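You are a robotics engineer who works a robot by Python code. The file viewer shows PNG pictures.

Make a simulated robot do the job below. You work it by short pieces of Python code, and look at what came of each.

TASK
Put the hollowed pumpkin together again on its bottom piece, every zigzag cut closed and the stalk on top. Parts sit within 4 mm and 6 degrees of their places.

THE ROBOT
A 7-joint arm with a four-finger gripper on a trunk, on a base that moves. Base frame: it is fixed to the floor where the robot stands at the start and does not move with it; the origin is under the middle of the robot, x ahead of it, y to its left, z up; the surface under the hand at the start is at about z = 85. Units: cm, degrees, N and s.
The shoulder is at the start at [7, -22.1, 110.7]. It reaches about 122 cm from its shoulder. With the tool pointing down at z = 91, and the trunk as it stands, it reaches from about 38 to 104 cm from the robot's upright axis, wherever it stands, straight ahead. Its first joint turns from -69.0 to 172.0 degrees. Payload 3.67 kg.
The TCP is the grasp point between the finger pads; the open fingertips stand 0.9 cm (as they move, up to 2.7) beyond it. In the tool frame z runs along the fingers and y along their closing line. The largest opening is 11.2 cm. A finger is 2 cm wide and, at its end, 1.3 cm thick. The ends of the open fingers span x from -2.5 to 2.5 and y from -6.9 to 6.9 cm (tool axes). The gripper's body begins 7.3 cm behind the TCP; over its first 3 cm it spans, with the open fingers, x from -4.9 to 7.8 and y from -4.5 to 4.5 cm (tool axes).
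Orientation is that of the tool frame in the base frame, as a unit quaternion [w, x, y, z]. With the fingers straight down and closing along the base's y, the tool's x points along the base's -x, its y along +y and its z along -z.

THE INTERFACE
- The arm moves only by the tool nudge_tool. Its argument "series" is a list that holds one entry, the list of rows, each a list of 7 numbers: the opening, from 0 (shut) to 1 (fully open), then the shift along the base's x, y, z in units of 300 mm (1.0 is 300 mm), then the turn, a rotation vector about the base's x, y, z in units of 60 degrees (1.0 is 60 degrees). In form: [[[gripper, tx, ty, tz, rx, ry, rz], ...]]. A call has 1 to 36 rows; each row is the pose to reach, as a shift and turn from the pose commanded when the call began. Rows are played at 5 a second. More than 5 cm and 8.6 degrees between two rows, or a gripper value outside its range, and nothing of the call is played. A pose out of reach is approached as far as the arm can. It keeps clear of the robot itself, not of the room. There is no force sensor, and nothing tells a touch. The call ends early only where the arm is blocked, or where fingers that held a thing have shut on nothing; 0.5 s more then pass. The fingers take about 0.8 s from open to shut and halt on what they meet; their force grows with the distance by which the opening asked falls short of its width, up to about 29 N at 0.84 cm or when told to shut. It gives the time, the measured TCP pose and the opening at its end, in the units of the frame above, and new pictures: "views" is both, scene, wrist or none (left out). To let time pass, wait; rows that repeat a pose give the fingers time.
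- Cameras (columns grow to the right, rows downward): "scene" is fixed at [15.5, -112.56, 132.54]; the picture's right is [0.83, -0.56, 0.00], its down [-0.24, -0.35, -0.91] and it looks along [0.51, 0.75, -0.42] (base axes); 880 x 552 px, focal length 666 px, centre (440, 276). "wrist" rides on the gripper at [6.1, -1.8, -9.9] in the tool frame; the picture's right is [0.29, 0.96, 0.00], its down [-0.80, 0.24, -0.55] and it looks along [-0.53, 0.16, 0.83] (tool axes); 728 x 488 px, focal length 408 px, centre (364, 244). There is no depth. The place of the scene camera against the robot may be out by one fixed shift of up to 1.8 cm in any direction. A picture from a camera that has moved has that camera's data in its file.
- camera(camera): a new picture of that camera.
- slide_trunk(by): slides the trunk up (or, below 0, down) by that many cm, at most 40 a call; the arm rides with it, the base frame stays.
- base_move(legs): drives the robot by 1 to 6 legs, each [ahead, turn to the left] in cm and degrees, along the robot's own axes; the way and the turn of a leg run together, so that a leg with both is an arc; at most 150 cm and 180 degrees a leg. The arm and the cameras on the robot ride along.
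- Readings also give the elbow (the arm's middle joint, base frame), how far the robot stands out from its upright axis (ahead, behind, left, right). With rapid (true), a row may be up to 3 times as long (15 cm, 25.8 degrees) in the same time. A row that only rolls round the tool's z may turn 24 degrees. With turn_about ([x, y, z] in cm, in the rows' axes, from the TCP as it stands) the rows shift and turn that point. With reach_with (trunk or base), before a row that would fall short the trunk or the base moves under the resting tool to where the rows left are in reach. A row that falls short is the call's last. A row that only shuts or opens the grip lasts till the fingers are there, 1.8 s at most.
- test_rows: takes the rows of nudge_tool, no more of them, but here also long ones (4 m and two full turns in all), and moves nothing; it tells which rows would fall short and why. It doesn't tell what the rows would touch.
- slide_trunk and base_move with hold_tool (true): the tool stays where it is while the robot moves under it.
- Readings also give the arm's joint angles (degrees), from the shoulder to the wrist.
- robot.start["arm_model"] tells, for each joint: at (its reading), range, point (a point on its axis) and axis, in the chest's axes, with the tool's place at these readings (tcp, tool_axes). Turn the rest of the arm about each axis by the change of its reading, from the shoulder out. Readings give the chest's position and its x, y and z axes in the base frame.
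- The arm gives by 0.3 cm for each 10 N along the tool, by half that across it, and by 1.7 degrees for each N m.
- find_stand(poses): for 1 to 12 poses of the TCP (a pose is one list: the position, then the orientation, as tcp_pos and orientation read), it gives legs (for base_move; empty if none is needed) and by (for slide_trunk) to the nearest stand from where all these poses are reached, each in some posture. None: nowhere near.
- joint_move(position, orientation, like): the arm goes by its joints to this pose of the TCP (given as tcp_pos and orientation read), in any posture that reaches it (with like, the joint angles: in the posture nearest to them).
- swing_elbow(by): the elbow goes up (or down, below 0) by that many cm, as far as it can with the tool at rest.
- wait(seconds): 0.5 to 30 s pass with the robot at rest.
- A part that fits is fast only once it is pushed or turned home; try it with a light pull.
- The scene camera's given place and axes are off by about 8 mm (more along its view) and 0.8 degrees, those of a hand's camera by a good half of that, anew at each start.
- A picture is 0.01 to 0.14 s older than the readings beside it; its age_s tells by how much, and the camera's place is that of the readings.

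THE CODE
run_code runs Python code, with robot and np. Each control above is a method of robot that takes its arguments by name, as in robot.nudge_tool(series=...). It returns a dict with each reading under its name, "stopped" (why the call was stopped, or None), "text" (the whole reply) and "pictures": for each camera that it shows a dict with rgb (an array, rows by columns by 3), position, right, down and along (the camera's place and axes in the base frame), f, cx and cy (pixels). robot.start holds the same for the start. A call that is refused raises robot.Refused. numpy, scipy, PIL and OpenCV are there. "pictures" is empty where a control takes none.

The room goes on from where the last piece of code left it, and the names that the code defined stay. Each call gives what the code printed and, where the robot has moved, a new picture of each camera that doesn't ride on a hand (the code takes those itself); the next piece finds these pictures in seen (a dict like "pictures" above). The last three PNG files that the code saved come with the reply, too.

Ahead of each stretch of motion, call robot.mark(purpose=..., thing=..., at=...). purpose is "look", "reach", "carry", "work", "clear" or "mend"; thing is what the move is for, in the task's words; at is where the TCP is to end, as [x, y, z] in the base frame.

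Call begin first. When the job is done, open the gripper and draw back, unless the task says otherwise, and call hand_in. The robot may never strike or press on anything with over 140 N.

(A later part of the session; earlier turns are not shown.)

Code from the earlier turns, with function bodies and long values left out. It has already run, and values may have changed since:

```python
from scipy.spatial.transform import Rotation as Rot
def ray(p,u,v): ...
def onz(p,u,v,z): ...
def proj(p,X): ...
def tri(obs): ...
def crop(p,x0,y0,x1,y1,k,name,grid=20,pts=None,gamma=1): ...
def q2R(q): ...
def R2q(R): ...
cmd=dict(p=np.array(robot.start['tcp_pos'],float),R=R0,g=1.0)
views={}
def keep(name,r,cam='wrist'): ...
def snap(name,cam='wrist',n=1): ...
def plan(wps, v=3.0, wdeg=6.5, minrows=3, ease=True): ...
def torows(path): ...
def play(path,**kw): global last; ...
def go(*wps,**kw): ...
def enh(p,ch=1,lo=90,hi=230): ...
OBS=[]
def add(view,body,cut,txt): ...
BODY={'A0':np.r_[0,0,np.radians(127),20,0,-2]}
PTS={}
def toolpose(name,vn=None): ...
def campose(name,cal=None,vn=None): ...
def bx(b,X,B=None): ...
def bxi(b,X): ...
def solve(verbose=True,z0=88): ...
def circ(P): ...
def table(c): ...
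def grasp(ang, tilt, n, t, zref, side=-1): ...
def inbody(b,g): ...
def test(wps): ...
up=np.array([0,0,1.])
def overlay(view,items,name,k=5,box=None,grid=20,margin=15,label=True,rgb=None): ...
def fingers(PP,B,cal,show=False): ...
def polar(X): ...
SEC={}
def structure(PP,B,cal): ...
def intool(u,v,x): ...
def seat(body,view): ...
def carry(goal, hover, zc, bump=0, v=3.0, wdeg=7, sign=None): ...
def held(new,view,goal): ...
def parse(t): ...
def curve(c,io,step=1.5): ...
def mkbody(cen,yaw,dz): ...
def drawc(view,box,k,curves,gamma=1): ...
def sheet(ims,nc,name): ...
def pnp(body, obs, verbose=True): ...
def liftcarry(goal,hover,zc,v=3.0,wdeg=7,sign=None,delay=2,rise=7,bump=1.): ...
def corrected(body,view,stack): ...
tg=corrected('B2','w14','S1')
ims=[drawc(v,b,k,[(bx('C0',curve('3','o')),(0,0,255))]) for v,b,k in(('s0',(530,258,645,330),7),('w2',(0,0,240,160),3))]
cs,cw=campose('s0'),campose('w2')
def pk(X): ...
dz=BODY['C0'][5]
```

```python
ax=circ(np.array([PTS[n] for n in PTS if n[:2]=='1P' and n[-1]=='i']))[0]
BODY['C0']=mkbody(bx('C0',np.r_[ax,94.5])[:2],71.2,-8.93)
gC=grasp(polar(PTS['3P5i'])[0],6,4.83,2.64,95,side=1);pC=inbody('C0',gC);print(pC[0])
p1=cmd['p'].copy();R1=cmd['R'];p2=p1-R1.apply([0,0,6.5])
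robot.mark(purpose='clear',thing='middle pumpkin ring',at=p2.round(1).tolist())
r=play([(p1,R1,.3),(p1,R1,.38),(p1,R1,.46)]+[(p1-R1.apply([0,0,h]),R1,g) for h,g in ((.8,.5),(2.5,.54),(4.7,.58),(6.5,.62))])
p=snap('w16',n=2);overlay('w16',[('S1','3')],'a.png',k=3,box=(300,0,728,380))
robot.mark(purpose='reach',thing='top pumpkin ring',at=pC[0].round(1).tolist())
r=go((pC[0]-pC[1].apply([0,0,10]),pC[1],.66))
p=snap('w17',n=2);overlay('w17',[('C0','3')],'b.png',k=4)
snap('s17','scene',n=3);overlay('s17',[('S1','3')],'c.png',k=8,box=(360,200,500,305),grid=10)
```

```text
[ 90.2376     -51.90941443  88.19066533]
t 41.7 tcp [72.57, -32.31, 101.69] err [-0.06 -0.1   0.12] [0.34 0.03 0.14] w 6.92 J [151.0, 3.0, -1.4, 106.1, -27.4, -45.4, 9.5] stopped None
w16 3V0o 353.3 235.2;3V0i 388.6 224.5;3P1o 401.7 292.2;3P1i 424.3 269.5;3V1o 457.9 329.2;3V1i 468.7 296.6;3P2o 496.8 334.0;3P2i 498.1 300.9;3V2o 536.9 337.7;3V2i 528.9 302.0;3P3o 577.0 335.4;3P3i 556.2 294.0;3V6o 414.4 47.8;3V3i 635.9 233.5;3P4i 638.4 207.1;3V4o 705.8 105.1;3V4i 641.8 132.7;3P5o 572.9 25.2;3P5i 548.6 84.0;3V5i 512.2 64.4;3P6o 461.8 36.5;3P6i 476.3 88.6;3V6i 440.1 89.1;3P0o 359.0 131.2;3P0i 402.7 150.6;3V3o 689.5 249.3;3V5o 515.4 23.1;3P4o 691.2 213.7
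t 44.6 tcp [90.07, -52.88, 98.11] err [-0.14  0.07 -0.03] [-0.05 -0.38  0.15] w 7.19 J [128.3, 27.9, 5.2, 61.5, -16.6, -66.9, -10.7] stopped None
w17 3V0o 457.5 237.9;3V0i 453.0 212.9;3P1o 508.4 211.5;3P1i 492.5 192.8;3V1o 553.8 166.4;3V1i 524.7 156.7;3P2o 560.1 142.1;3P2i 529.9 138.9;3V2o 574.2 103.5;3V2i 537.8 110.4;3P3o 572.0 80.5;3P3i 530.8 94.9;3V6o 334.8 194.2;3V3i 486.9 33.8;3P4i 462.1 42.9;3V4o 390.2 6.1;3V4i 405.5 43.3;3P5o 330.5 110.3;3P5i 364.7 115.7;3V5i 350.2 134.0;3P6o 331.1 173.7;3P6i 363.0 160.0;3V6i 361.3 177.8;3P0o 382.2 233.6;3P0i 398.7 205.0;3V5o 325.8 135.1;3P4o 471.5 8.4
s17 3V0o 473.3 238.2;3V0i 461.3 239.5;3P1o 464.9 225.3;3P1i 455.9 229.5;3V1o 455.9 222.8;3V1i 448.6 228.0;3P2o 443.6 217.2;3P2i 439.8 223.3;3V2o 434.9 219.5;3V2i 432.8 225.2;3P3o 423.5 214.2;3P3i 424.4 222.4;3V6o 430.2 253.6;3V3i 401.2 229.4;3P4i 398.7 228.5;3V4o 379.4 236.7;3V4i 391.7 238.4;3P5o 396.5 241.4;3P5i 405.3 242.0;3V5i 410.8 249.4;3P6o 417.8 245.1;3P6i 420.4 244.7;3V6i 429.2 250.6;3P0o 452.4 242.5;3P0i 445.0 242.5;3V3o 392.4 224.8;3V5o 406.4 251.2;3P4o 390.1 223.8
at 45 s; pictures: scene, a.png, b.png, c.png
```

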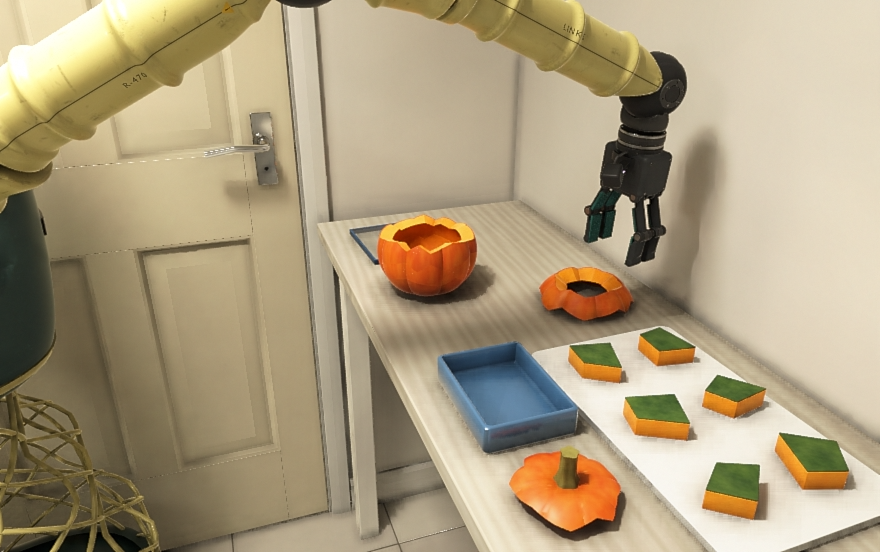

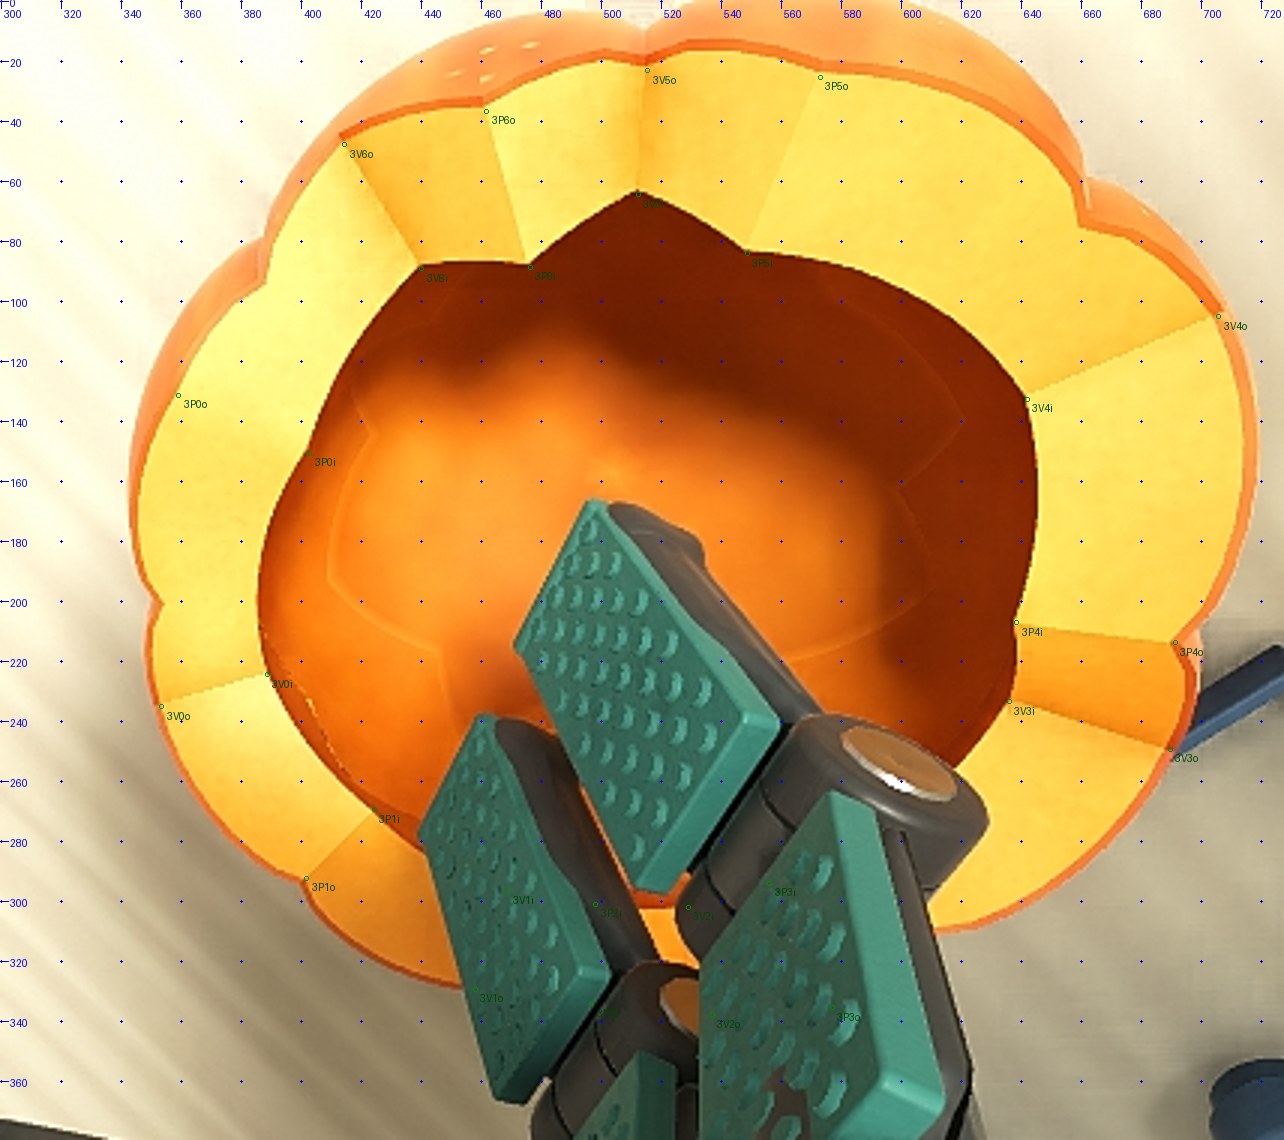

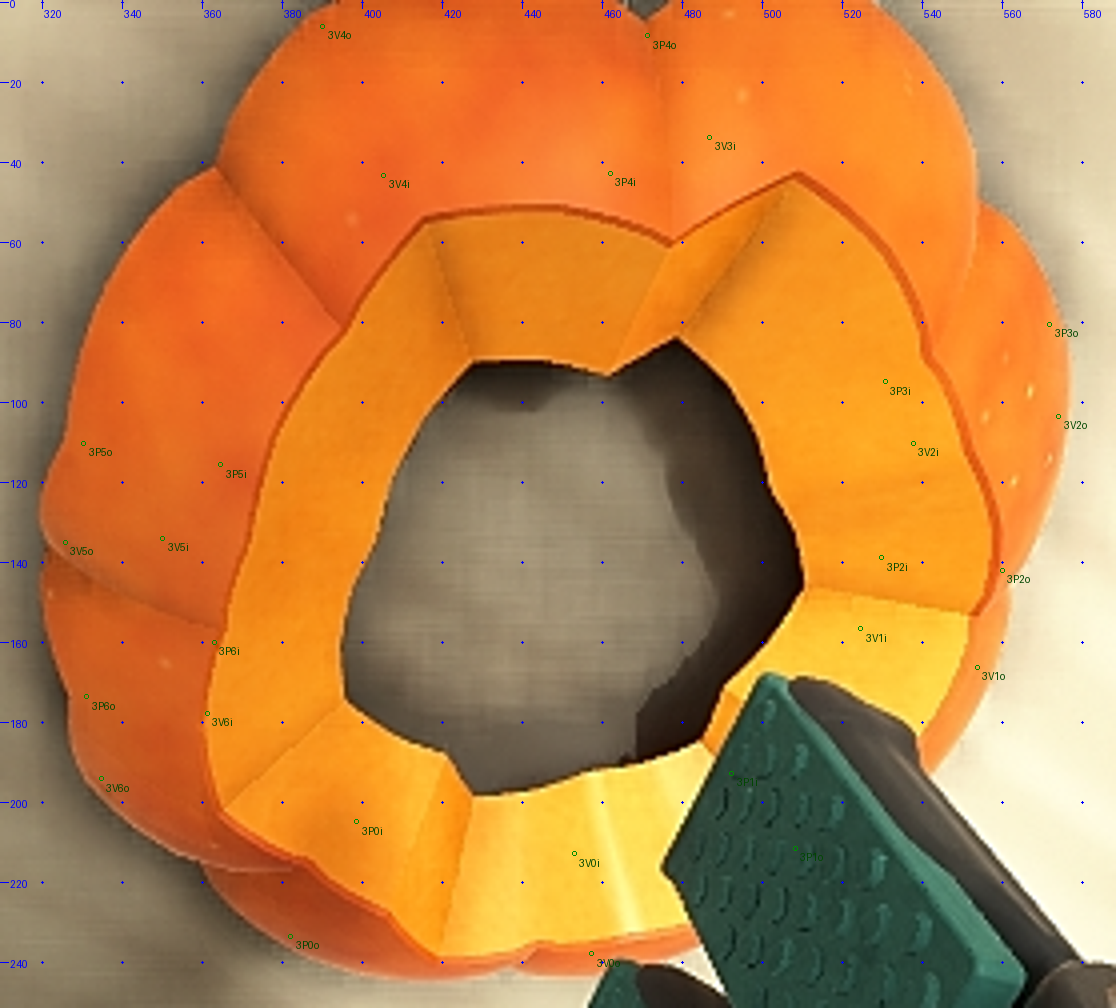

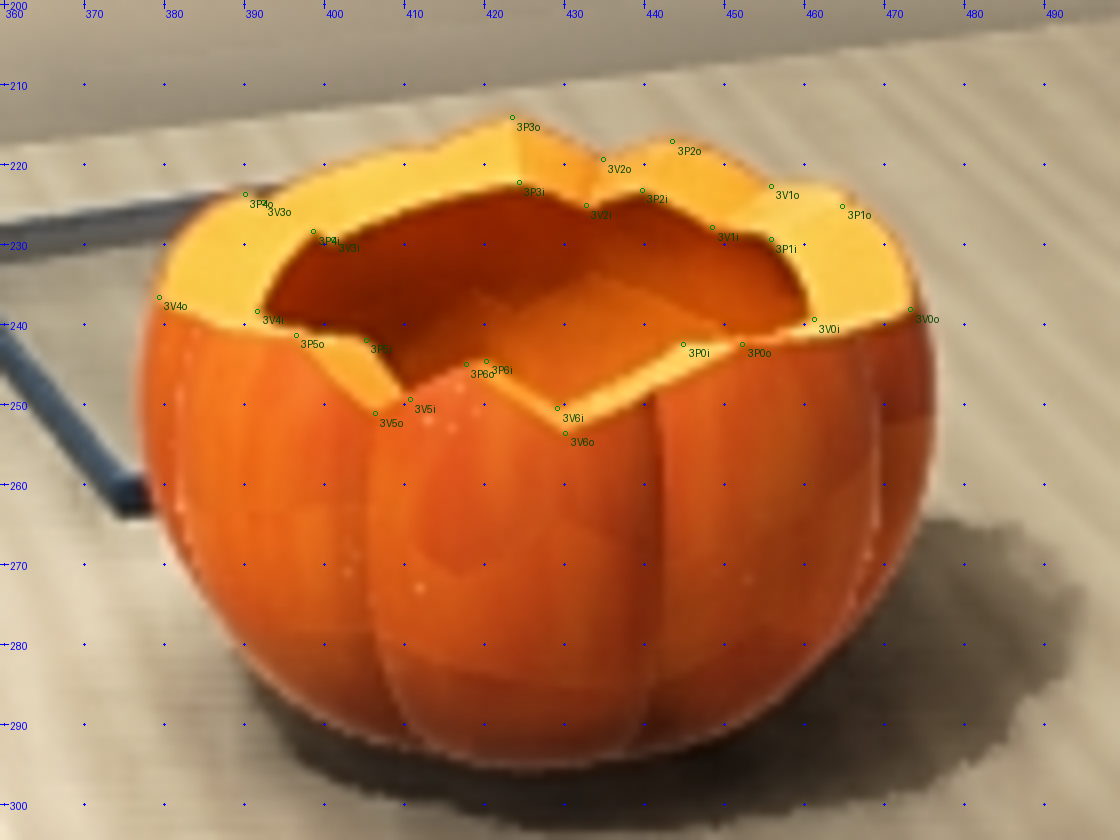

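```python
K4={'4P0':4,'4V0':7,'4P1':8,'4V1':10,'4P2':13,'4V2':16,'4P3':18,'4V3':19,'4P4':21,'4V4':23,'4P5':0,'4V5':2};SEC.update(K4)
for n,k in K4.items():
    t=np.radians(2.35+15*k)
    for io,(rr,z) in zip('io',((3.1,96.3),(5.0,97.7)) if n[1]=='P' else ((3.62,95.9),(5.7,97.05))):
        PTS[n+io]=np.array([ax[0]+rr*np.cos(t),ax[1]+rr*np.sin(t),z])
add('s0','C0','3','V3o 548 310;P4o 561 306.5;V4o 584 319.5;P5o 618.5 308.5;V5o 625 312;P6o 630 300.5')
add('w2','C0','3','V2o 221.5 56.5;P2o 212 85;V1o 228 110')
add('w17','C0','4','P0i 502 121.5;V0i 478.5 83.5;V0o 508.3 44;P1i 461.7 93;P1o 476.7 61.3;V1i 427.7 89.5;V1o 416.5 55;P2i 404.5 131;P2o 374 123;V2i 395.5 174.3;V2o 365 202;P3i 420.5 188;P3o 406 227.5;V3i 427.5 198.3;V3o 419 238.3;P4i 457 192;P4o 467 233;V4i 485 184.3;P5i 490.5 171;V5i 510.7 146;V5o 551.5 153')
add('w17','C0','3','P4o 471 6')
add('w2','C0','4','P0i 146 62;P0o 158 51.5;V0i 117 30;P1i 104 37;P1o 83.5 7.5;V1i 79.5 33;V1o 43 2;V2i 82 102;V2o 52 119.5')
add('s0','C0','4','V1o 585 296.7;P1o 570 289;P0i 566 283;P0o 554.5 275;V2o 622 285;P5i 576 280.5;P5o 571.5 267.5;V4i 579.5 279.5;V4o 577.5 268.5;P4i 591 280.5;P4o 595 268.5;V3i 601 284')
add('w16','S1','3','V6o 414 46;V6i 439.7 87.7;P6o 461.7 35;P6i 476.3 87.7;V5o 515 21.3;V5i 512 63;P5o 572.5 23.3;P5i 548.3 83;V4o 705.3 104.3;V4i 641.5 132;P4i 638 207;P4o 691 214;V3i 635.7 233.3;V3o 688.5 249;V0o 353 235;V0i 388.5 224;P1o 401.7 292.5;P1i 424.3 269.5')
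solve();table('4')
ax=circ(np.array([PTS[n] for n in PTS if n[:2]=='1P' and n[-1]=='i']))[0]
gC=grasp(polar(PTS['3P5i'])[0],6,4.83,2.64,95,side=1);pC=inbody('C0',gC);print(pC[0],'table',np.mean([bx('C0',PTS[n])[2] for n in PTS if n[:2]=='3V' and n[-1]=='i']))
for n in ('4V1i','4V2i','4P2i','4P1i','4P3i','4V0i','4V3i','3P5o','3V5o','3V4o'): print(n,gC[1].inv().apply(PTS[n]-gC[0]).round(2))
print('tips',pC[0]+pC[1].apply([0,-3.7,2.64]),pC[0]+pC[1].apply([0,-4.9,2.3]),'board',onz(campose('s0'),660,327,86),onz(campose('s0'),533,352,86))
```

```text
rms 0.3 big [(('s0', 'C0', '4P0i'), array([0.8, 2.8]))]
he [ 0.54  0.08 -0.05] [ 0.29 -0.41 -0.61] +- [0.07 0.08 0.1 ] [0.05 0.05 0.11]
sc [ 0.18 -0.22 -0.36] [ 0.27 -0.86  0.84] +- [0.12 0.1  0.12] [0.24 0.26 0.24]
A0 [1.275e+02 1.000e-01 1.000e-01] [22.05 -0.74 -3.04] +- [0.2 0.2 0.1] [0.07 0.07 0.04]
A1 [121.9   0.3   0.2] [22.62 -0.83 -3.01] +- [0.3 0.3 0.1] [0.07 0.07 0.07]
A2 [122.3   1.9  -0.2] [22.47 -0.89  4.62] +- [0.2 0.2 0.1] [0.08 0.08 0.09]
A3 [ 0.1 -0.1  0.3] [0.13 0.27 3.08] +- [0.2 0.2 0.1] [0.02 0.03 0.04]
B0 [-93.7   0.1   0.1] [24.65 18.87 -6.06] +- [0.2 0.2 0.1] [0.06 0.06 0.06]
B2 [-1.2  0.   1.4] [-0.36 -0.31  4.14] +- [0.2 0.2 0.1] [0.05 0.06 0.05]
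C0 [70.8 -0.6  0.3] [ 17.71 -20.11  -8.79] +- [0.4 0.4 0.2] [0.07 0.08 0.08]
S1 [-1.6 -0.2  0.2] [-0.37 -0.61  0.04] +- [0.2 0.2 0.1] [0.04 0.05 0.05]
{'w0': [-0.02, -0.02, 0.0], 'w1': [0.0, 0.01, -0.01], 'w2': [-0.03, -0.07, -0.03], 'w3': [-0.04, -0.1, 0.03], 'w5': [0.03, 0.05, 0.09], 'w7': [-0.0, 0.0, -0.0], 'w8': [0.04, 0.09, -0.06], 'w11': [0.0, -0.02, -0.0], 'w12': [0.02, -0.0, -0.07], 'w14': [0.01, 0.01, 0.04], 'w16': [0.01, 0.01, -0.01], 'w17': [-0.02, 0.04, 0.02]}
4P0i ang    62.4 r  2.94 z  95.98   4P0o ang    62.4 r  4.98 z  97.57   
4V0i ang   107.6 r  3.49 z  95.76   4V0o ang   107.2 r  5.64 z  97.03   
4P1i ang   122.4 r  2.93 z  95.98   4P1o ang   122.6 r  4.75 z  97.43   
4V1i ang   152.6 r  3.51 z  95.77   4V1o ang   152.3 r  5.62 z  97.02   
4P2i ang  -164.6 r  2.94 z  95.94   4P2o ang  -168.1 r  5.00 z  97.39   
4V2i ang  -117.9 r  3.51 z  95.77   4V2o ang  -117.5 r  5.66 z  97.01   
4P3i ang   -88.2 r  2.96 z  95.96   4P3o ang   -87.7 r  4.98 z  97.50   
4V3i ang   -73.2 r  3.49 z  95.74   4V3o ang   -72.9 r  5.63 z  97.02   
4P4i ang   -42.9 r  2.93 z  95.97   4P4o ang   -42.8 r  4.97 z  97.45   
4V4i ang   -12.2 r  3.48 z  95.75   4V4o ang   -12.7 r  5.44 z  96.83   
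4P5i ang     2.4 r  2.93 z  95.95   4P5o ang     2.2 r  4.95 z  97.43   
4V5i ang    32.2 r  3.48 z  95.76   4V5o ang    32.3 r  5.42 z  96.80   
[ 90.07586315 -52.00293816  88.31069254] table 85.04745161975971
4V1i [2.46 2.45 1.61]
4V2i [-2.48  2.46  1.62]
4P2i [0.09 2.02 1.4 ]
4P1i [2.83 4.18 1.59]
4P3i [-2.85  4.17  1.61]
4V0i [3.49 4.9  1.88]
4V3i [-3.49  4.91  1.91]
3P5o [-0.01 -2.24  1.59]
3V5o [-1.85 -2.15  2.84]
3V4o [ 5.44 -0.68  2.85]
tips [ 89.98497265 -55.38723892  85.27789725] [ 89.93903529 -56.61661977  85.48311051] board [ 91.42981203 -60.86697914  86.        ] [ 71.21690634 -55.62957193  86.        ]
at 45 s; pictures: none, as the robot has not moved
```

```python
robot.mark(purpose='reach',thing='top pumpkin ring',at=pC[0].round(1).tolist())
path=[(pC[0]-pC[1].apply([0,0,h]),pC[1],.66) for h in (9.2,7.6,5.6,3.8,2.4,1.4,.7,.2,0)]
path+=[(pC[0],pC[1],g) for g in (.57,.49,.42,.35,0)]
r=play(path)
p=snap('w18',n=2);overlay('w18',[('C0','4'),('C0','3')],'b.png',k=3,box=(240,0,728,460))
crop(snap('s18','scene'),520,200,680,340,6,'a.png',0)
```

```text
t 48.3 tcp [90.1, -51.95, 88.34] err [0.02 0.05 0.03] [ 0.08 -0.13  0.06] w 4.94 J [122.5, 28.6, 6.5, 63.6, -16.7, -59.3, -10.2] stopped None
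w18 4P0i 583.0 204.4;4P0o 676.8 200.0;4V0i 550.7 150.1;4V0o 616.4 95.1;4P1i 523.4 166.2;4P1o 562.5 125.9;4V1i 468.6 161.3;4V1o 457.1 116.4;4P2i 429.2 222.6;4P2o 382.3 224.7;4V2i 413.9 277.7;4V2o 368.3 324.0;4P3i 451.3 295.0;4P3o 430.1 357.1;4V3i 460.3 305.6;4V3o 448.0 364.1;4P4i 504.5 298.2;4P4o 519.8 359.0;4V4i 545.8 285.6;4V4o 580.0 328.0;4P5i 556.9 269.9;4P5o 611.4 314.0;4V5i 590.2 235.4;4V5o 657.3 250.1;3V0o 494.4 340.9;3V0i 489.5 309.6;3P1o 571.9 313.3;3P1i 549.7 287.9;3V1o 639.9 251.0;3V1i 598.0 237.5;3P2o 659.8 223.8;3P2i 612.4 218.0;3V2o 683.0 168.1;3V2i 625.3 175.9;3P3o 694.5 138.9;3P3i 622.0 157.6;3V6o 320.0 293.8;3V3i 560.2 65.7;3P4i 522.8 82.1;3V4o 405.6 24.2;3V4i 429.0 82.0;3P5o 308.0 189.7;3P5i 363.4 192.0;3V5i 341.5 213.7;3P6o 312.4 275.5;3P6i 361.2 251.7;3V6i 358.8 270.4;3P0o 389.7 346.7;3P0i 413.6 307.0;3V5o 303.8 217.5;3P4o 546.5 27.5
at 48 s; pictures: scene, b.png, a.png
```

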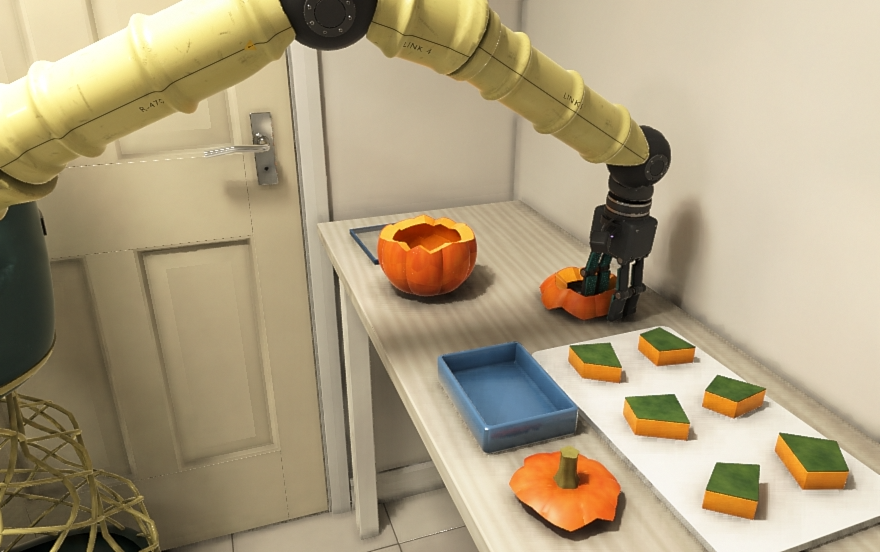

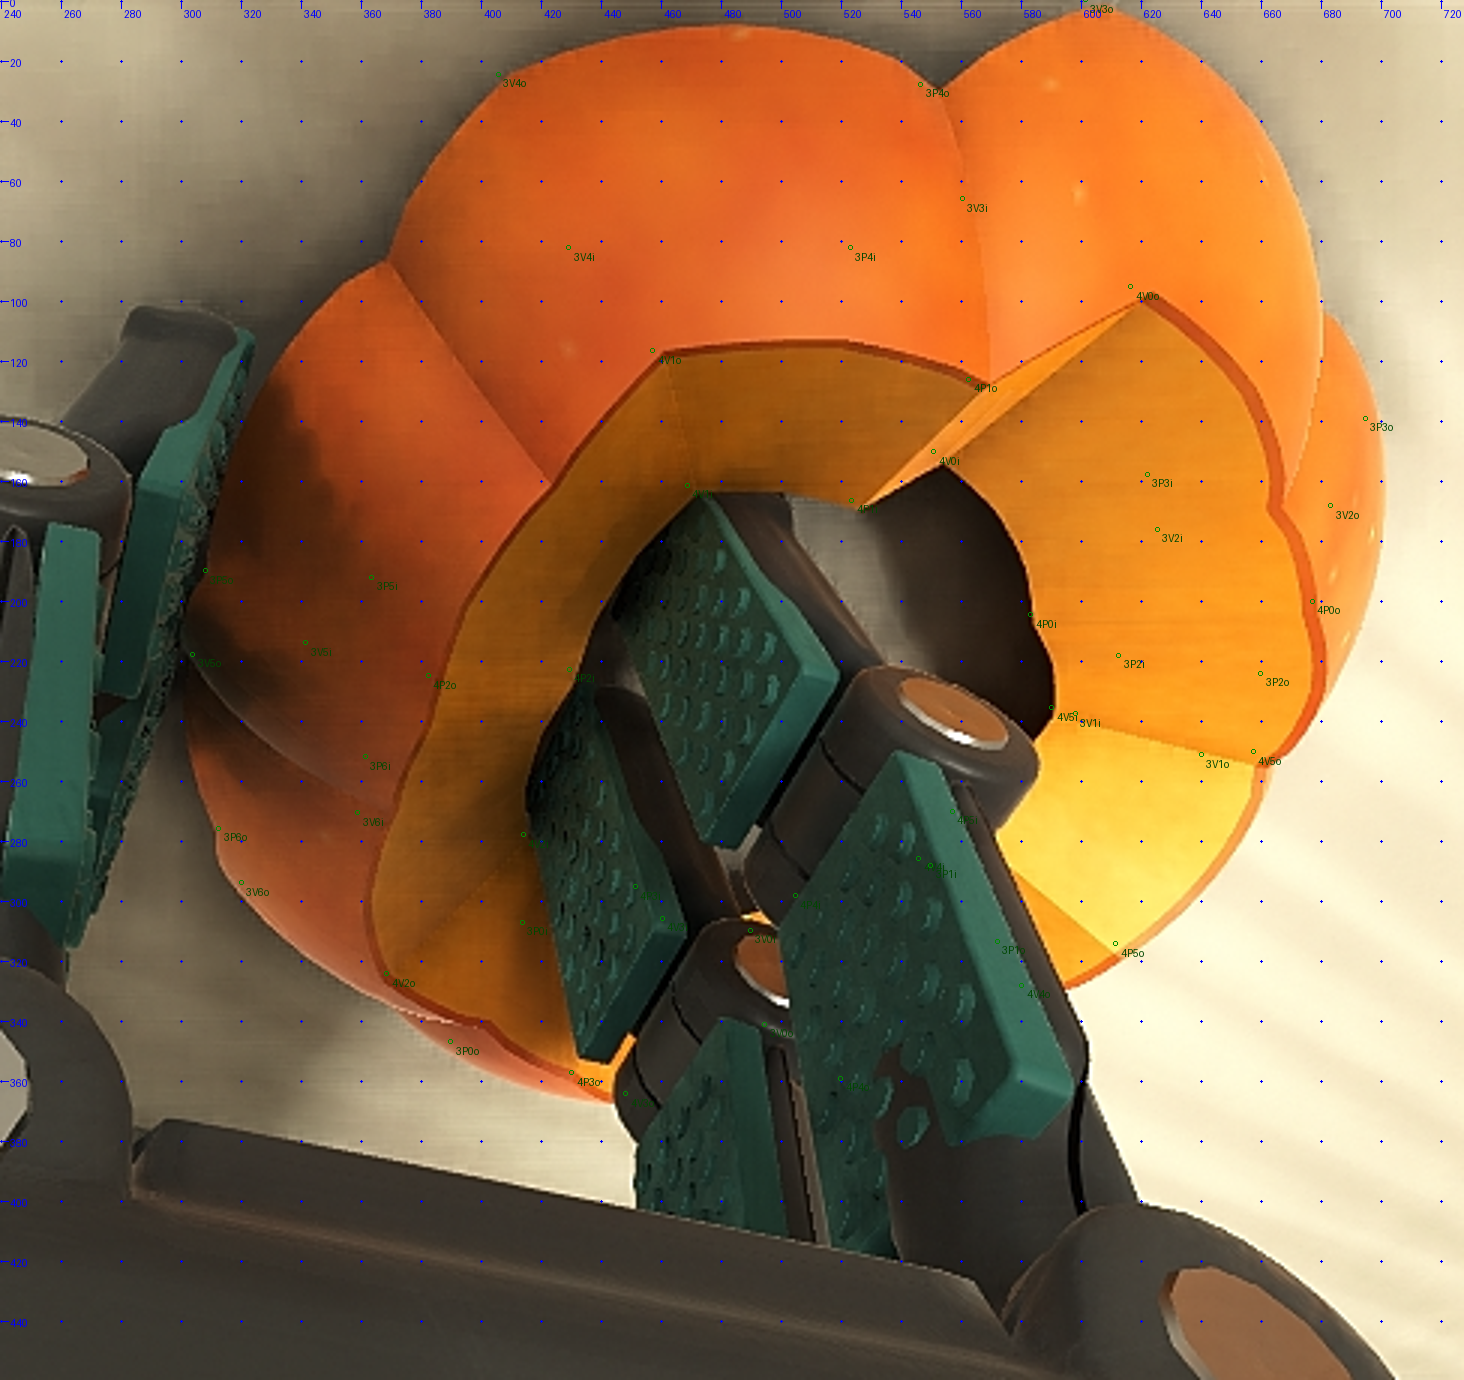

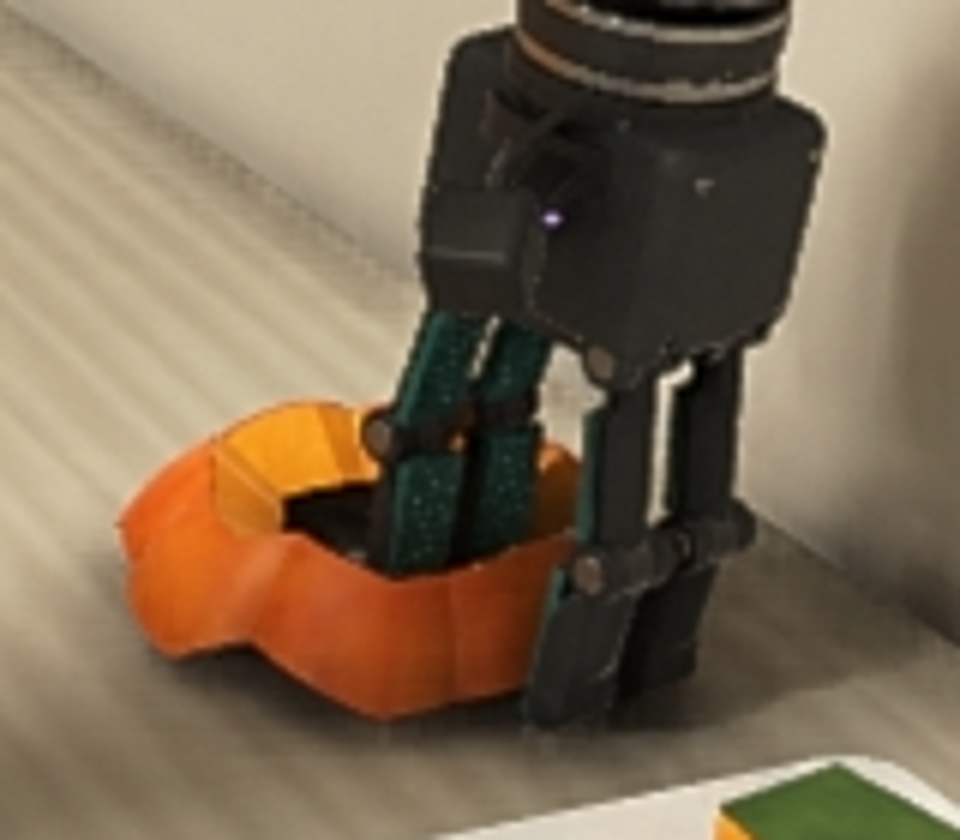

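```python
BODY['C1']=BODY['C0'].copy()
oC='V0o 619.5 101;V0i 553.5 154.5;P1o 568.5 128;P1i 527 169.5;V1o 461 119;V1i 471 163.3;V5i 591 239.5;V5o 657.5 254.3;P5o 609.5 317.3;V2o 369 324;P0i 584.5 209'
pnp('C1',[('w18','4',oC),('w18','3','P4o 551.5 31')])
sC=inbody('S1',seat('C1','w18'));print(sC[0])
path=liftcarry(sC,4,95.5,delay=3)
print(len(path),robot.test_rows(series=[torows(path)])['text'].split('\n')[0])
assert np.linalg.norm(sC[0]-inbody('S1',gC)[0])<1.
robot.mark(purpose='carry',thing='top pumpkin ring',at=sC[0].round(1).tolist())
r=play(path)
p=snap('w19',n=2);held('C2','w19',seat('C1','w18'))
overlay('w19',[('C2','4'),('S1','3'),('S1','1')],'b.png',k=3,box=(240,0,728,460))
snap('s19','scene',n=3);overlay('s19',[('C2','3'),('S1','3')],'c.png',k=9,box=(360,170,500,305),grid=10,label=False)
```

```text
C1 [70.  -0.3  0.5] [ 17.75 -19.99  -8.77] rms 0.82 [('4P1o', array([-2.2,  2.1]))]
[ 67.0813396  -29.63099268  97.30597526]
16 every row is in reach
t 51.9 tcp [67.34, -29.59, 101.39] err [0.26 0.04 0.08] [-0.25  0.19 -0.03] w 4.94 J [156.7, 1.3, -8.4, 115.2, 7.2, -36.1, 60.0] stopped None
w19 4P0i 584.4 208.2;4P0o 678.0 205.4;4V0i 553.5 153.7;4V0o 620.3 100.3;4P1i 526.0 169.3;4P1o 566.3 130.1;4V1i 471.6 163.5;4V1o 461.6 118.9;4P2i 431.1 223.9;4P2o 384.8 225.6;4V2i 414.6 278.6;4V2o 368.6 324.1;4P3i 451.5 296.3;4P3o 429.5 357.9;4V3i 460.2 307.0;4V3o 447.0 365.1;4P4i 504.4 300.2;4P4o 518.6 361.0;4V4i 545.6 288.3;4V4o 578.9 331.0;4P5i 557.0 272.8;4P5o 610.5 317.6;4V5i 590.7 239.0;4V5o 657.3 254.8;3V0o 466.5 288.2;3V0i 461.8 259.5;3P1o 530.2 261.0;3P1i 511.2 238.4;3V1o 587.3 207.9;3V1i 551.8 195.5;3P2o 598.8 180.9;3P2i 560.6 176.1;3V2o 617.9 134.5;3V2i 571.2 140.9;3P3o 620.0 106.9;3P3i 564.8 123.2;3V6o 316.9 239.0;3V3i 511.9 45.6;3P4i 480.2 57.4;3V4o 386.4 8.9;3V4i 406.3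 56.8;3P5o 308.0 142.0;3P5i 353.1 147.3;3V5i 335.5 167.9;3P6o 310.6 217.9;3P6i 351.4 200.2;3V6i 349.8 219.5;3P0o 375.2 286.5;3P0i 395.8 252.4;3V5o 304.2 169.8;3P4o 495.0 12.9;1P0o 304.2 133.3;1V0o 345.1 199.8;1V0i 368.3 178.9;1P1o 359.7 236.5;1P1i 377.6 206.7;1V1o 387.3 229.4;1V1i 399.6 196.0;1P2o 447.1 245.8;1P2i 441.7 214.0;1V2o 489.9 200.1;1V2i 472.0 178.6;1P3o 530.3 197.5;1P3i 501.1 177.2;1V3o 535.4 159.8;1V3i 498.0 147.5;1P4o 571.7 65.4;1P4i 525.8 84.1;1V4o 530.2 40.4;1V4i 495.8 68.3;1P5i 476.4 28.8;1V5i 440.2 37.9;1P6i 418.1 25.9;1V6o 348.8 34.2;1V6i 374.9 64.1;1C 423.0 119.2;1G3 545.3 132.1;1P0i 333.7 131.9
s19 3V0o 474.5 213.8;3V0i 462.3 215.1;3P1o 465.9 201.3;3P1i 456.8 205.5;3V1o 456.9 199.7;3V1i 449.3 204.7;3P2o 444.3 194.0;3P2i 440.4 199.9;3V2o 435.7 196.6;3V2i 433.3 202.2;3P3o 423.9 191.2;3P3i 424.8 199.1;3V6o 430.6 227.9;3V3i 401.2 206.0;3P4i 398.7 204.6;3V4o 379.1 212.2;3V4i 391.6 214.2;3P5o 396.4 215.8;3P5i 405.3 217.0;3V5i 410.9 224.3;3P6o 418.0 219.3;3P6i 420.6 219.4;3V6i 429.6 225.4;3P0o 453.2 216.9;3P0i 445.7 217.5;3V3o 392.4 201.6;3V5o 406.4 225.7;3P4o 390.0 200.0;3V0o 473.4 238.0;3V0i 461.3 239.3;3P1o 464.9 225.0;3P1i 455.9 229.3;3V1o 456.0 222.6;3V1i 448.6 227.8;3P2o 443.6 217.1;3P2i 439.7 223.1;3V2o 435.1 219.2;3V2i 432.8 225.1;3P3o 423.5 214.1;3P3i 424.3 222.3;3V6o 430.2 253.6;3V3i 401.1 229.4;3P4i 398.6 228.4;3V4o 379.3 236.6;3V4i 391.6 238.4;3P5o 396.4 241.3;3P5i 405.2 242.0;3V5i 410.7 249.4;3P6o 417.7 245.1;3P6i 420.3 244.7;3V6i 429.2 250.6;3P0o 452.4 242.4;3P0i 445.0 242.4;3V3o 392.4 224.8;3V5o 406.3 251.2;3P4o 390.0 223.7
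at 52 s; pictures: scene, b.png, c.png
```

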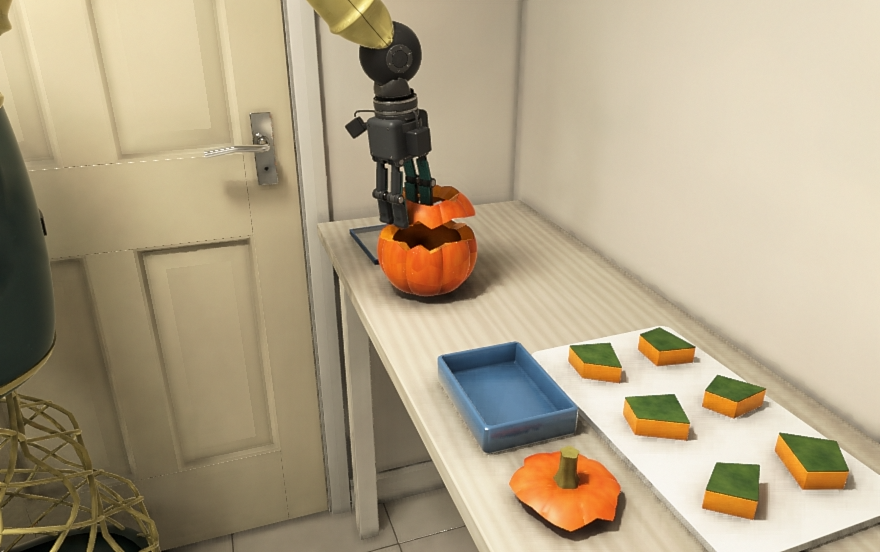

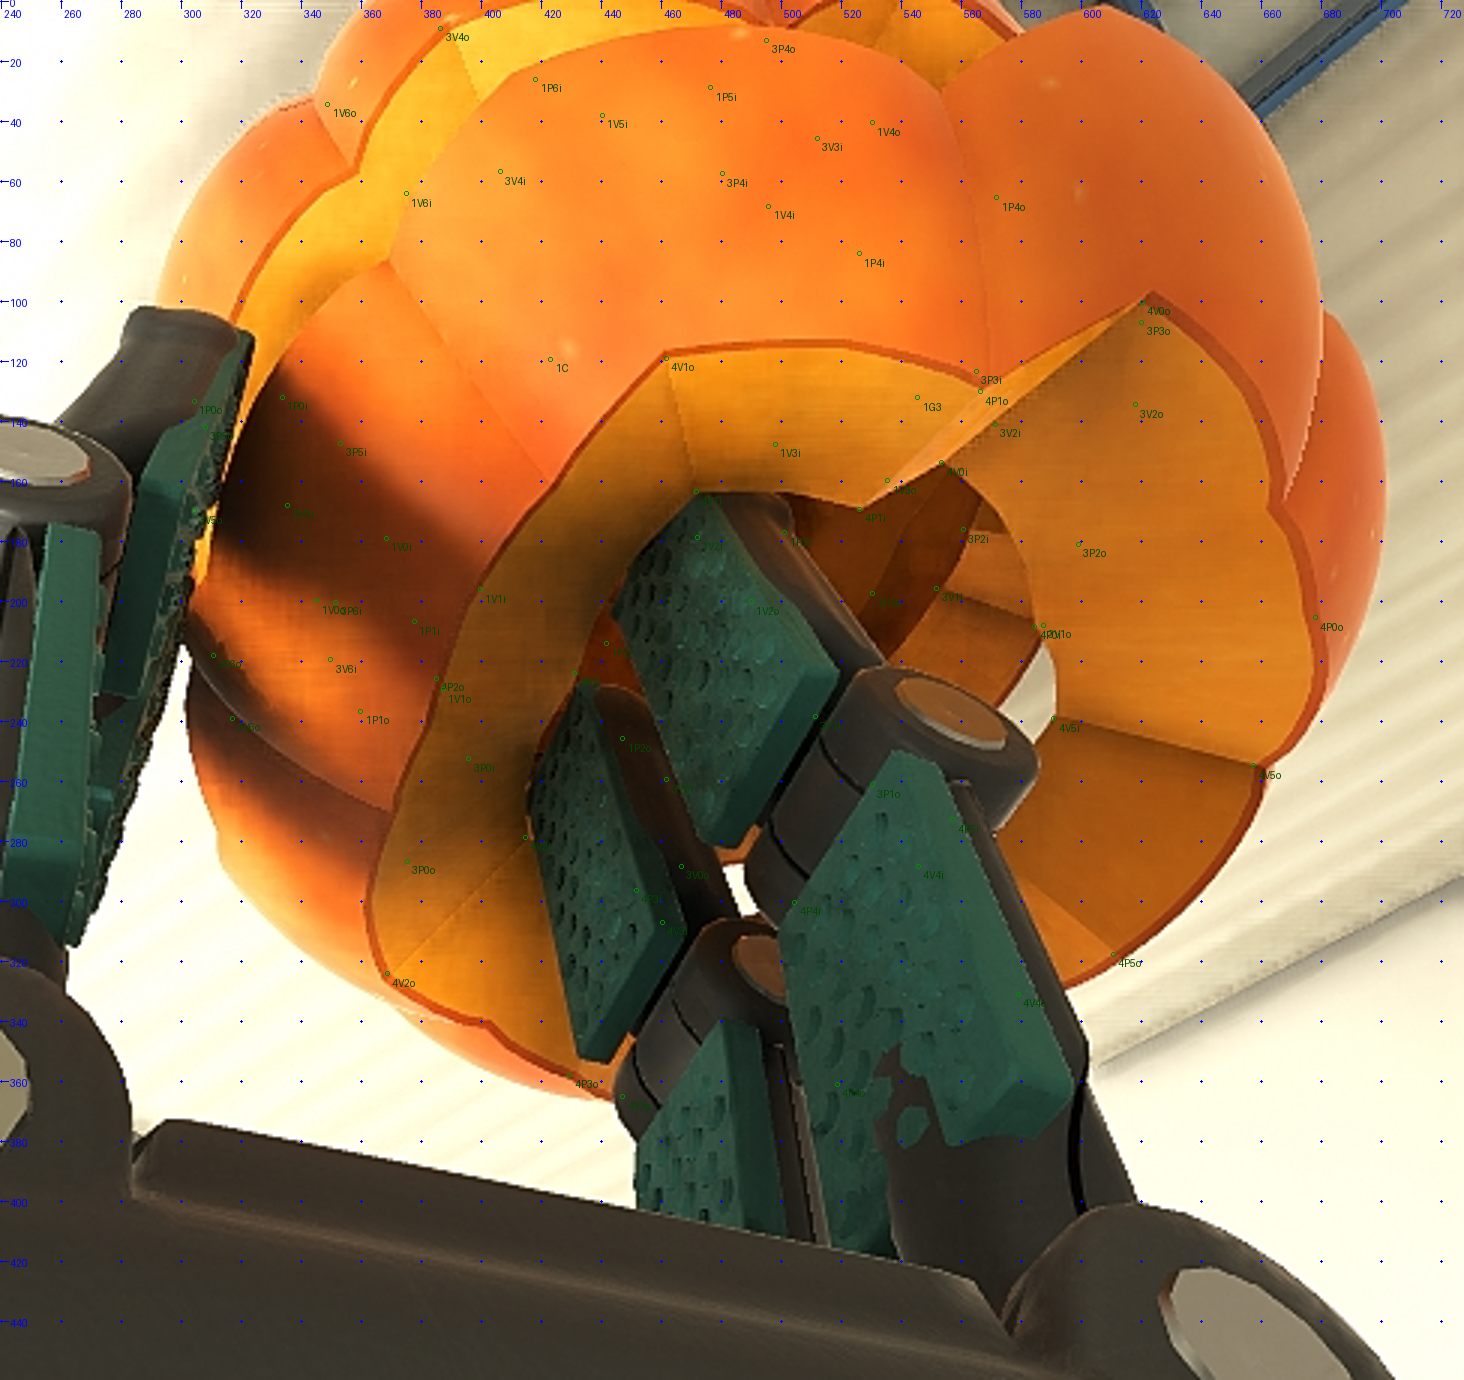

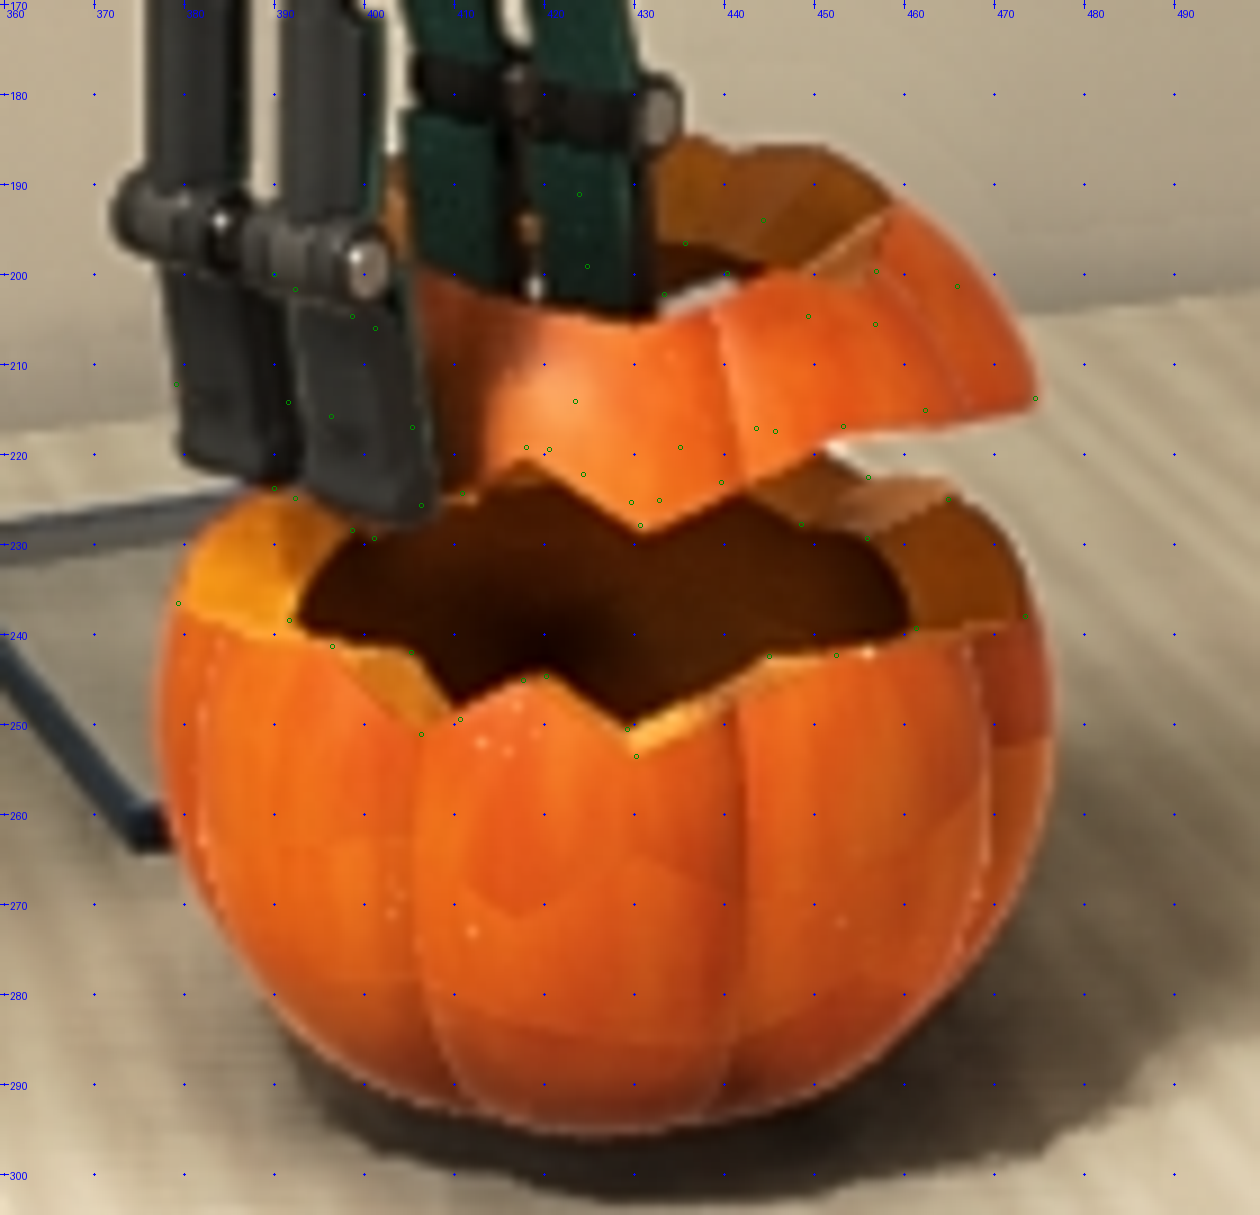

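```python
OBS[:]=[o for o in OBS if o[:3] not in (('s0','C0','4P0i'),('w17','C0','4P2o'),('w17','C0','4P2i'))]
add('w19','C2','4','V0o 619.5 101;V0i 553.5 154.3;P1o 567.5 129;P1i 527 169.3;V1o 461.5 119;V1i 471.3 163;V5i 591 239.3;V5o 657.5 254.3;P5o 609.5 317;V2o 369.5 323.5;V2i 415.5 279;P0i 584.5 209')
add('w19','S1','3','V4o 388.7 10.5;P2i 561.5 175.5;V1i 552.7 195.3')
add('s19','C2','3','P6o 418 220;V6o 430.6 228.4;V0o 474.5 214.3')
add('s17','S1','3','P6o 417.8 245.1;V6o 430.2 253.6;V0o 473.3 238.5;V5o 406.4 251.2;P3o 423.5 214.2;P3i 424.4 222.4;V2i 432.8 225.4;V4o 379.4 237')
solve()
g=seat('C2','w19')
for x in(2.47,.5,-.5,-2.47):
    print(x,np.round(polar(g[0]+g[1].apply([x,intool(323,110,2.47)[1],intool(323,110,2.47)[2]])),2))
print(intool(323,110,2.47));table('3')
tg=corrected('C2','w19','S1');print(tg[0],cmd['p'],toolpose('w19')[0],(tg[1]*cmd['R'].inv()).as_rotvec(degrees=True))
```

```text
rms 0.28 big []
he [ 0.54  0.07 -0.06] [ 0.27 -0.43 -0.61] +- [0.07 0.08 0.1 ] [0.05 0.05 0.1 ]
sc [ 0.19 -0.2  -0.33] [ 0.36 -0.9   0.86] +- [0.12 0.09 0.11] [0.23 0.25 0.24]
A0 [1.275e+02 1.000e-01 1.000e-01] [22.06 -0.76 -3.04] +- [0.2 0.2 0.1] [0.07 0.07 0.04]
A1 [121.9   0.2   0.2] [22.63 -0.83 -3.02] +- [0.3 0.3 0.1] [0.07 0.07 0.07]
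A2 [122.3   1.9  -0.2] [22.48 -0.9   4.61] +- [0.2 0.2 0.1] [0.08 0.08 0.08]
A3 [ 0.1 -0.1  0.3] [0.13 0.27 3.07] +- [0.2 0.2 0.1] [0.02 0.03 0.04]
B0 [-93.7   0.1   0.2] [24.66 18.87 -6.05] +- [0.2 0.2 0.1] [0.06 0.06 0.06]
B2 [-1.2  0.1  1.4] [-0.36 -0.33  4.14] +- [0.2 0.2 0.1] [0.04 0.05 0.05]
C0 [70.9 -0.3  0. ] [ 17.69 -20.16  -8.81] +- [0.3 0.3 0.2] [0.07 0.07 0.07]
C2 [-1.7 -0.1  0. ] [-0.25 -0.6   4.09] +- [0.4 0.4 0.2] [0.07 0.07 0.07]
S1 [-1.6 -0.2  0.2] [-0.37 -0.61  0.02] +- [0.2 0.1 0.1] [0.04 0.05 0.04]
{'w0': [-0.01, -0.02, 0.0], 'w1': [0.01, 0.01, -0.01], 'w2': [-0.03, -0.07, -0.02], 'w3': [-0.05, -0.12, 0.03], 'w5': [0.03, 0.05, 0.09], 'w7': [0.0, 0.0, -0.0], 'w8': [0.04, 0.09, -0.05], 'w11': [0.01, -0.01, -0.01], 'w12': [0.03, -0.01, -0.07], 'w14': [0.01, 0.01, 0.04], 'w16': [0.03, 0.01, -0.04], 'w17': [-0.02, 0.05, 0.02], 'w19': [-0.06, -0.01, 0.02]}
2.47 [179.25   7.74  94.39]
0.5 [-166.03    7.35   94.4 ]
-0.5 [-158.23    7.35   94.41]
-2.47 [-143.51    7.73   94.42]
[ 2.47 -2.46  2.73]
3P0i ang   -87.1 r  5.14 z  94.59   3P0o ang   -87.6 r  7.18 z  95.29   
3V0i ang   -42.8 r  5.78 z  93.87   3V0o ang   -42.5 r  7.75 z  94.20   
3P1i ang   -13.2 r  5.17 z  94.56   3P1o ang   -12.9 r  6.78 z  95.11   
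3V1i ang    17.1 r  5.73 z  93.82   3V1o ang    17.0 r  7.76 z  94.22   
3P2i ang    32.2 r  5.13 z  94.56   3P2o ang    32.2 r  6.77 z  95.13   
3V2i ang    47.1 r  5.72 z  93.85   3V2o ang    46.8 r  7.72 z  94.21   
3P3i ang    62.0 r  5.14 z  94.56   3P3o ang    62.1 r  7.12 z  95.34   
3V3i ang   106.7 r  5.70 z  93.81   3V3o ang   107.1 r  7.68 z  94.16   
3P4i ang   122.1 r  5.14 z  94.55   3P4o ang   121.9 r  6.76 z  95.11   
3V4i ang   152.1 r  5.69 z  93.83   3V4o ang   152.3 r  7.67 z  94.23   
3P5i ang  -162.7 r  5.12 z  94.57   3P5o ang  -162.6 r  7.13 z  95.31   
3V5i ang  -147.5 r  5.70 z  93.82   3V5o ang  -147.7 r  7.15 z  94.08   
3P6i ang  -132.6 r  5.13 z  94.58   3P6o ang  -132.6 r  7.14 z  95.31   
3V6i ang  -117.5 r  5.73 z  93.84   3V6o ang  -117.6 r  7.69 z  94.16   
[ 66.94925827 -29.67126402  97.22560144] [ 67.0813396  -29.63099268 101.30597526] [ 67.19299744 -29.55896742 101.4514019 ] [ 0.15433952 -0.10582462  0.07148508]
at 52 s; pictures: none, as the robot has not moved
```

```python
a=np.radians(197.3-1.6);e=np.array([np.cos(a),np.sin(a),0]);cen=bx('S1',np.r_[ax,94.5])
Tt=Rot.from_rotvec(np.cross(e,up)*np.radians(2.1));piv=cen-7*e
pT=piv+Tt.apply(tg[0]+[.06,0,0]-piv)+[0,0,.05];RT=Tt*tg[1];print(pT)
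robot.mark(purpose='carry',thing='top pumpkin ring',at=pT.round(1).tolist())
r=play([(pT+[0,0,h],RT,0) for h in (2.9,1.9,1.0,.4,.1,0)])
p=snap('w20',n=2);overlay('w20',[('S1','4'),('S1','3')],'b.png',k=2,box=(240,0,728,460))
snap('s20','scene',n=3);crop(views['s20'],360,180,500,305,8,'c.png',0)
print(toolpose('w20')[0])
```

```text
[ 67.11257325 -29.64222349  97.72234789]
t 53.4 tcp [67.23, -29.53, 97.99] err [0.12 0.11 0.27] [-0.01 -0.03 -0.02] w 4.94 J [153.4, 1.3, -8.3, 115.3, 7.4, -34.5, 59.9] stopped None
w20 4P0i 576.5 203.7;4P0o 666.5 200.4;4V0i 545.0 149.3;4V0o 606.0 96.4;4P1i 518.5 163.7;4P1o 554.2 123.2;4V1i 464.6 157.1;4V1o 452.1 112.2;4P2i 426.0 215.7;4P2o 379.3 214.5;4V2i 411.1 270.5;4V2o 365.2 312.6;4P3i 447.2 288.8;4P3o 424.5 348.0;4V3i 456.2 300.0;4V3o 442.4 356.4;4P4i 499.5 294.1;4P4o 512.8 354.2;4V4i 540.6 283.4;4V4o 573.4 326.4;4P5i 551.3 267.8;4P5o 602.1 311.8;4V5i 584.2 234.7;4V5o 649.5 250.2;3V0o 490.6 337.7;3V0i 486.3 306.5;3P1o 566.7 312.2;3P1i 545.2 286.4;3V1o 635.3 253.4;3V1i 593.8 238.1;3P2o 653.6 226.0;3P2i 607.0 218.2;3V2o 677.7 172.2;3V2i 620.8 178.2;3P3o 687.0 142.9;3P3i 616.5 159.6;3V6o 321.1 284.1;3V3i 556.8 69.0;3P4i 519.4 83.6;3V4o 407.6 26.0;3V4i 429.7 81.6;3P5o 311.2 181.0;3P5i 364.5 185.5;3V5i 343.6 206.5;3P6o 313.6 264.7;3P6i 361.4 243.8;3V6i 359.2 262.7;3P0o 387.0 338.3;3P0i 411.4 300.2;3V3o 596.1 6.0;3V5o 307.2 209.0;3P4o 541.6 31.1
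[ 67.17234956 -29.53168956  97.99809817]
at 53 s; pictures: scene, b.png, c.png
```

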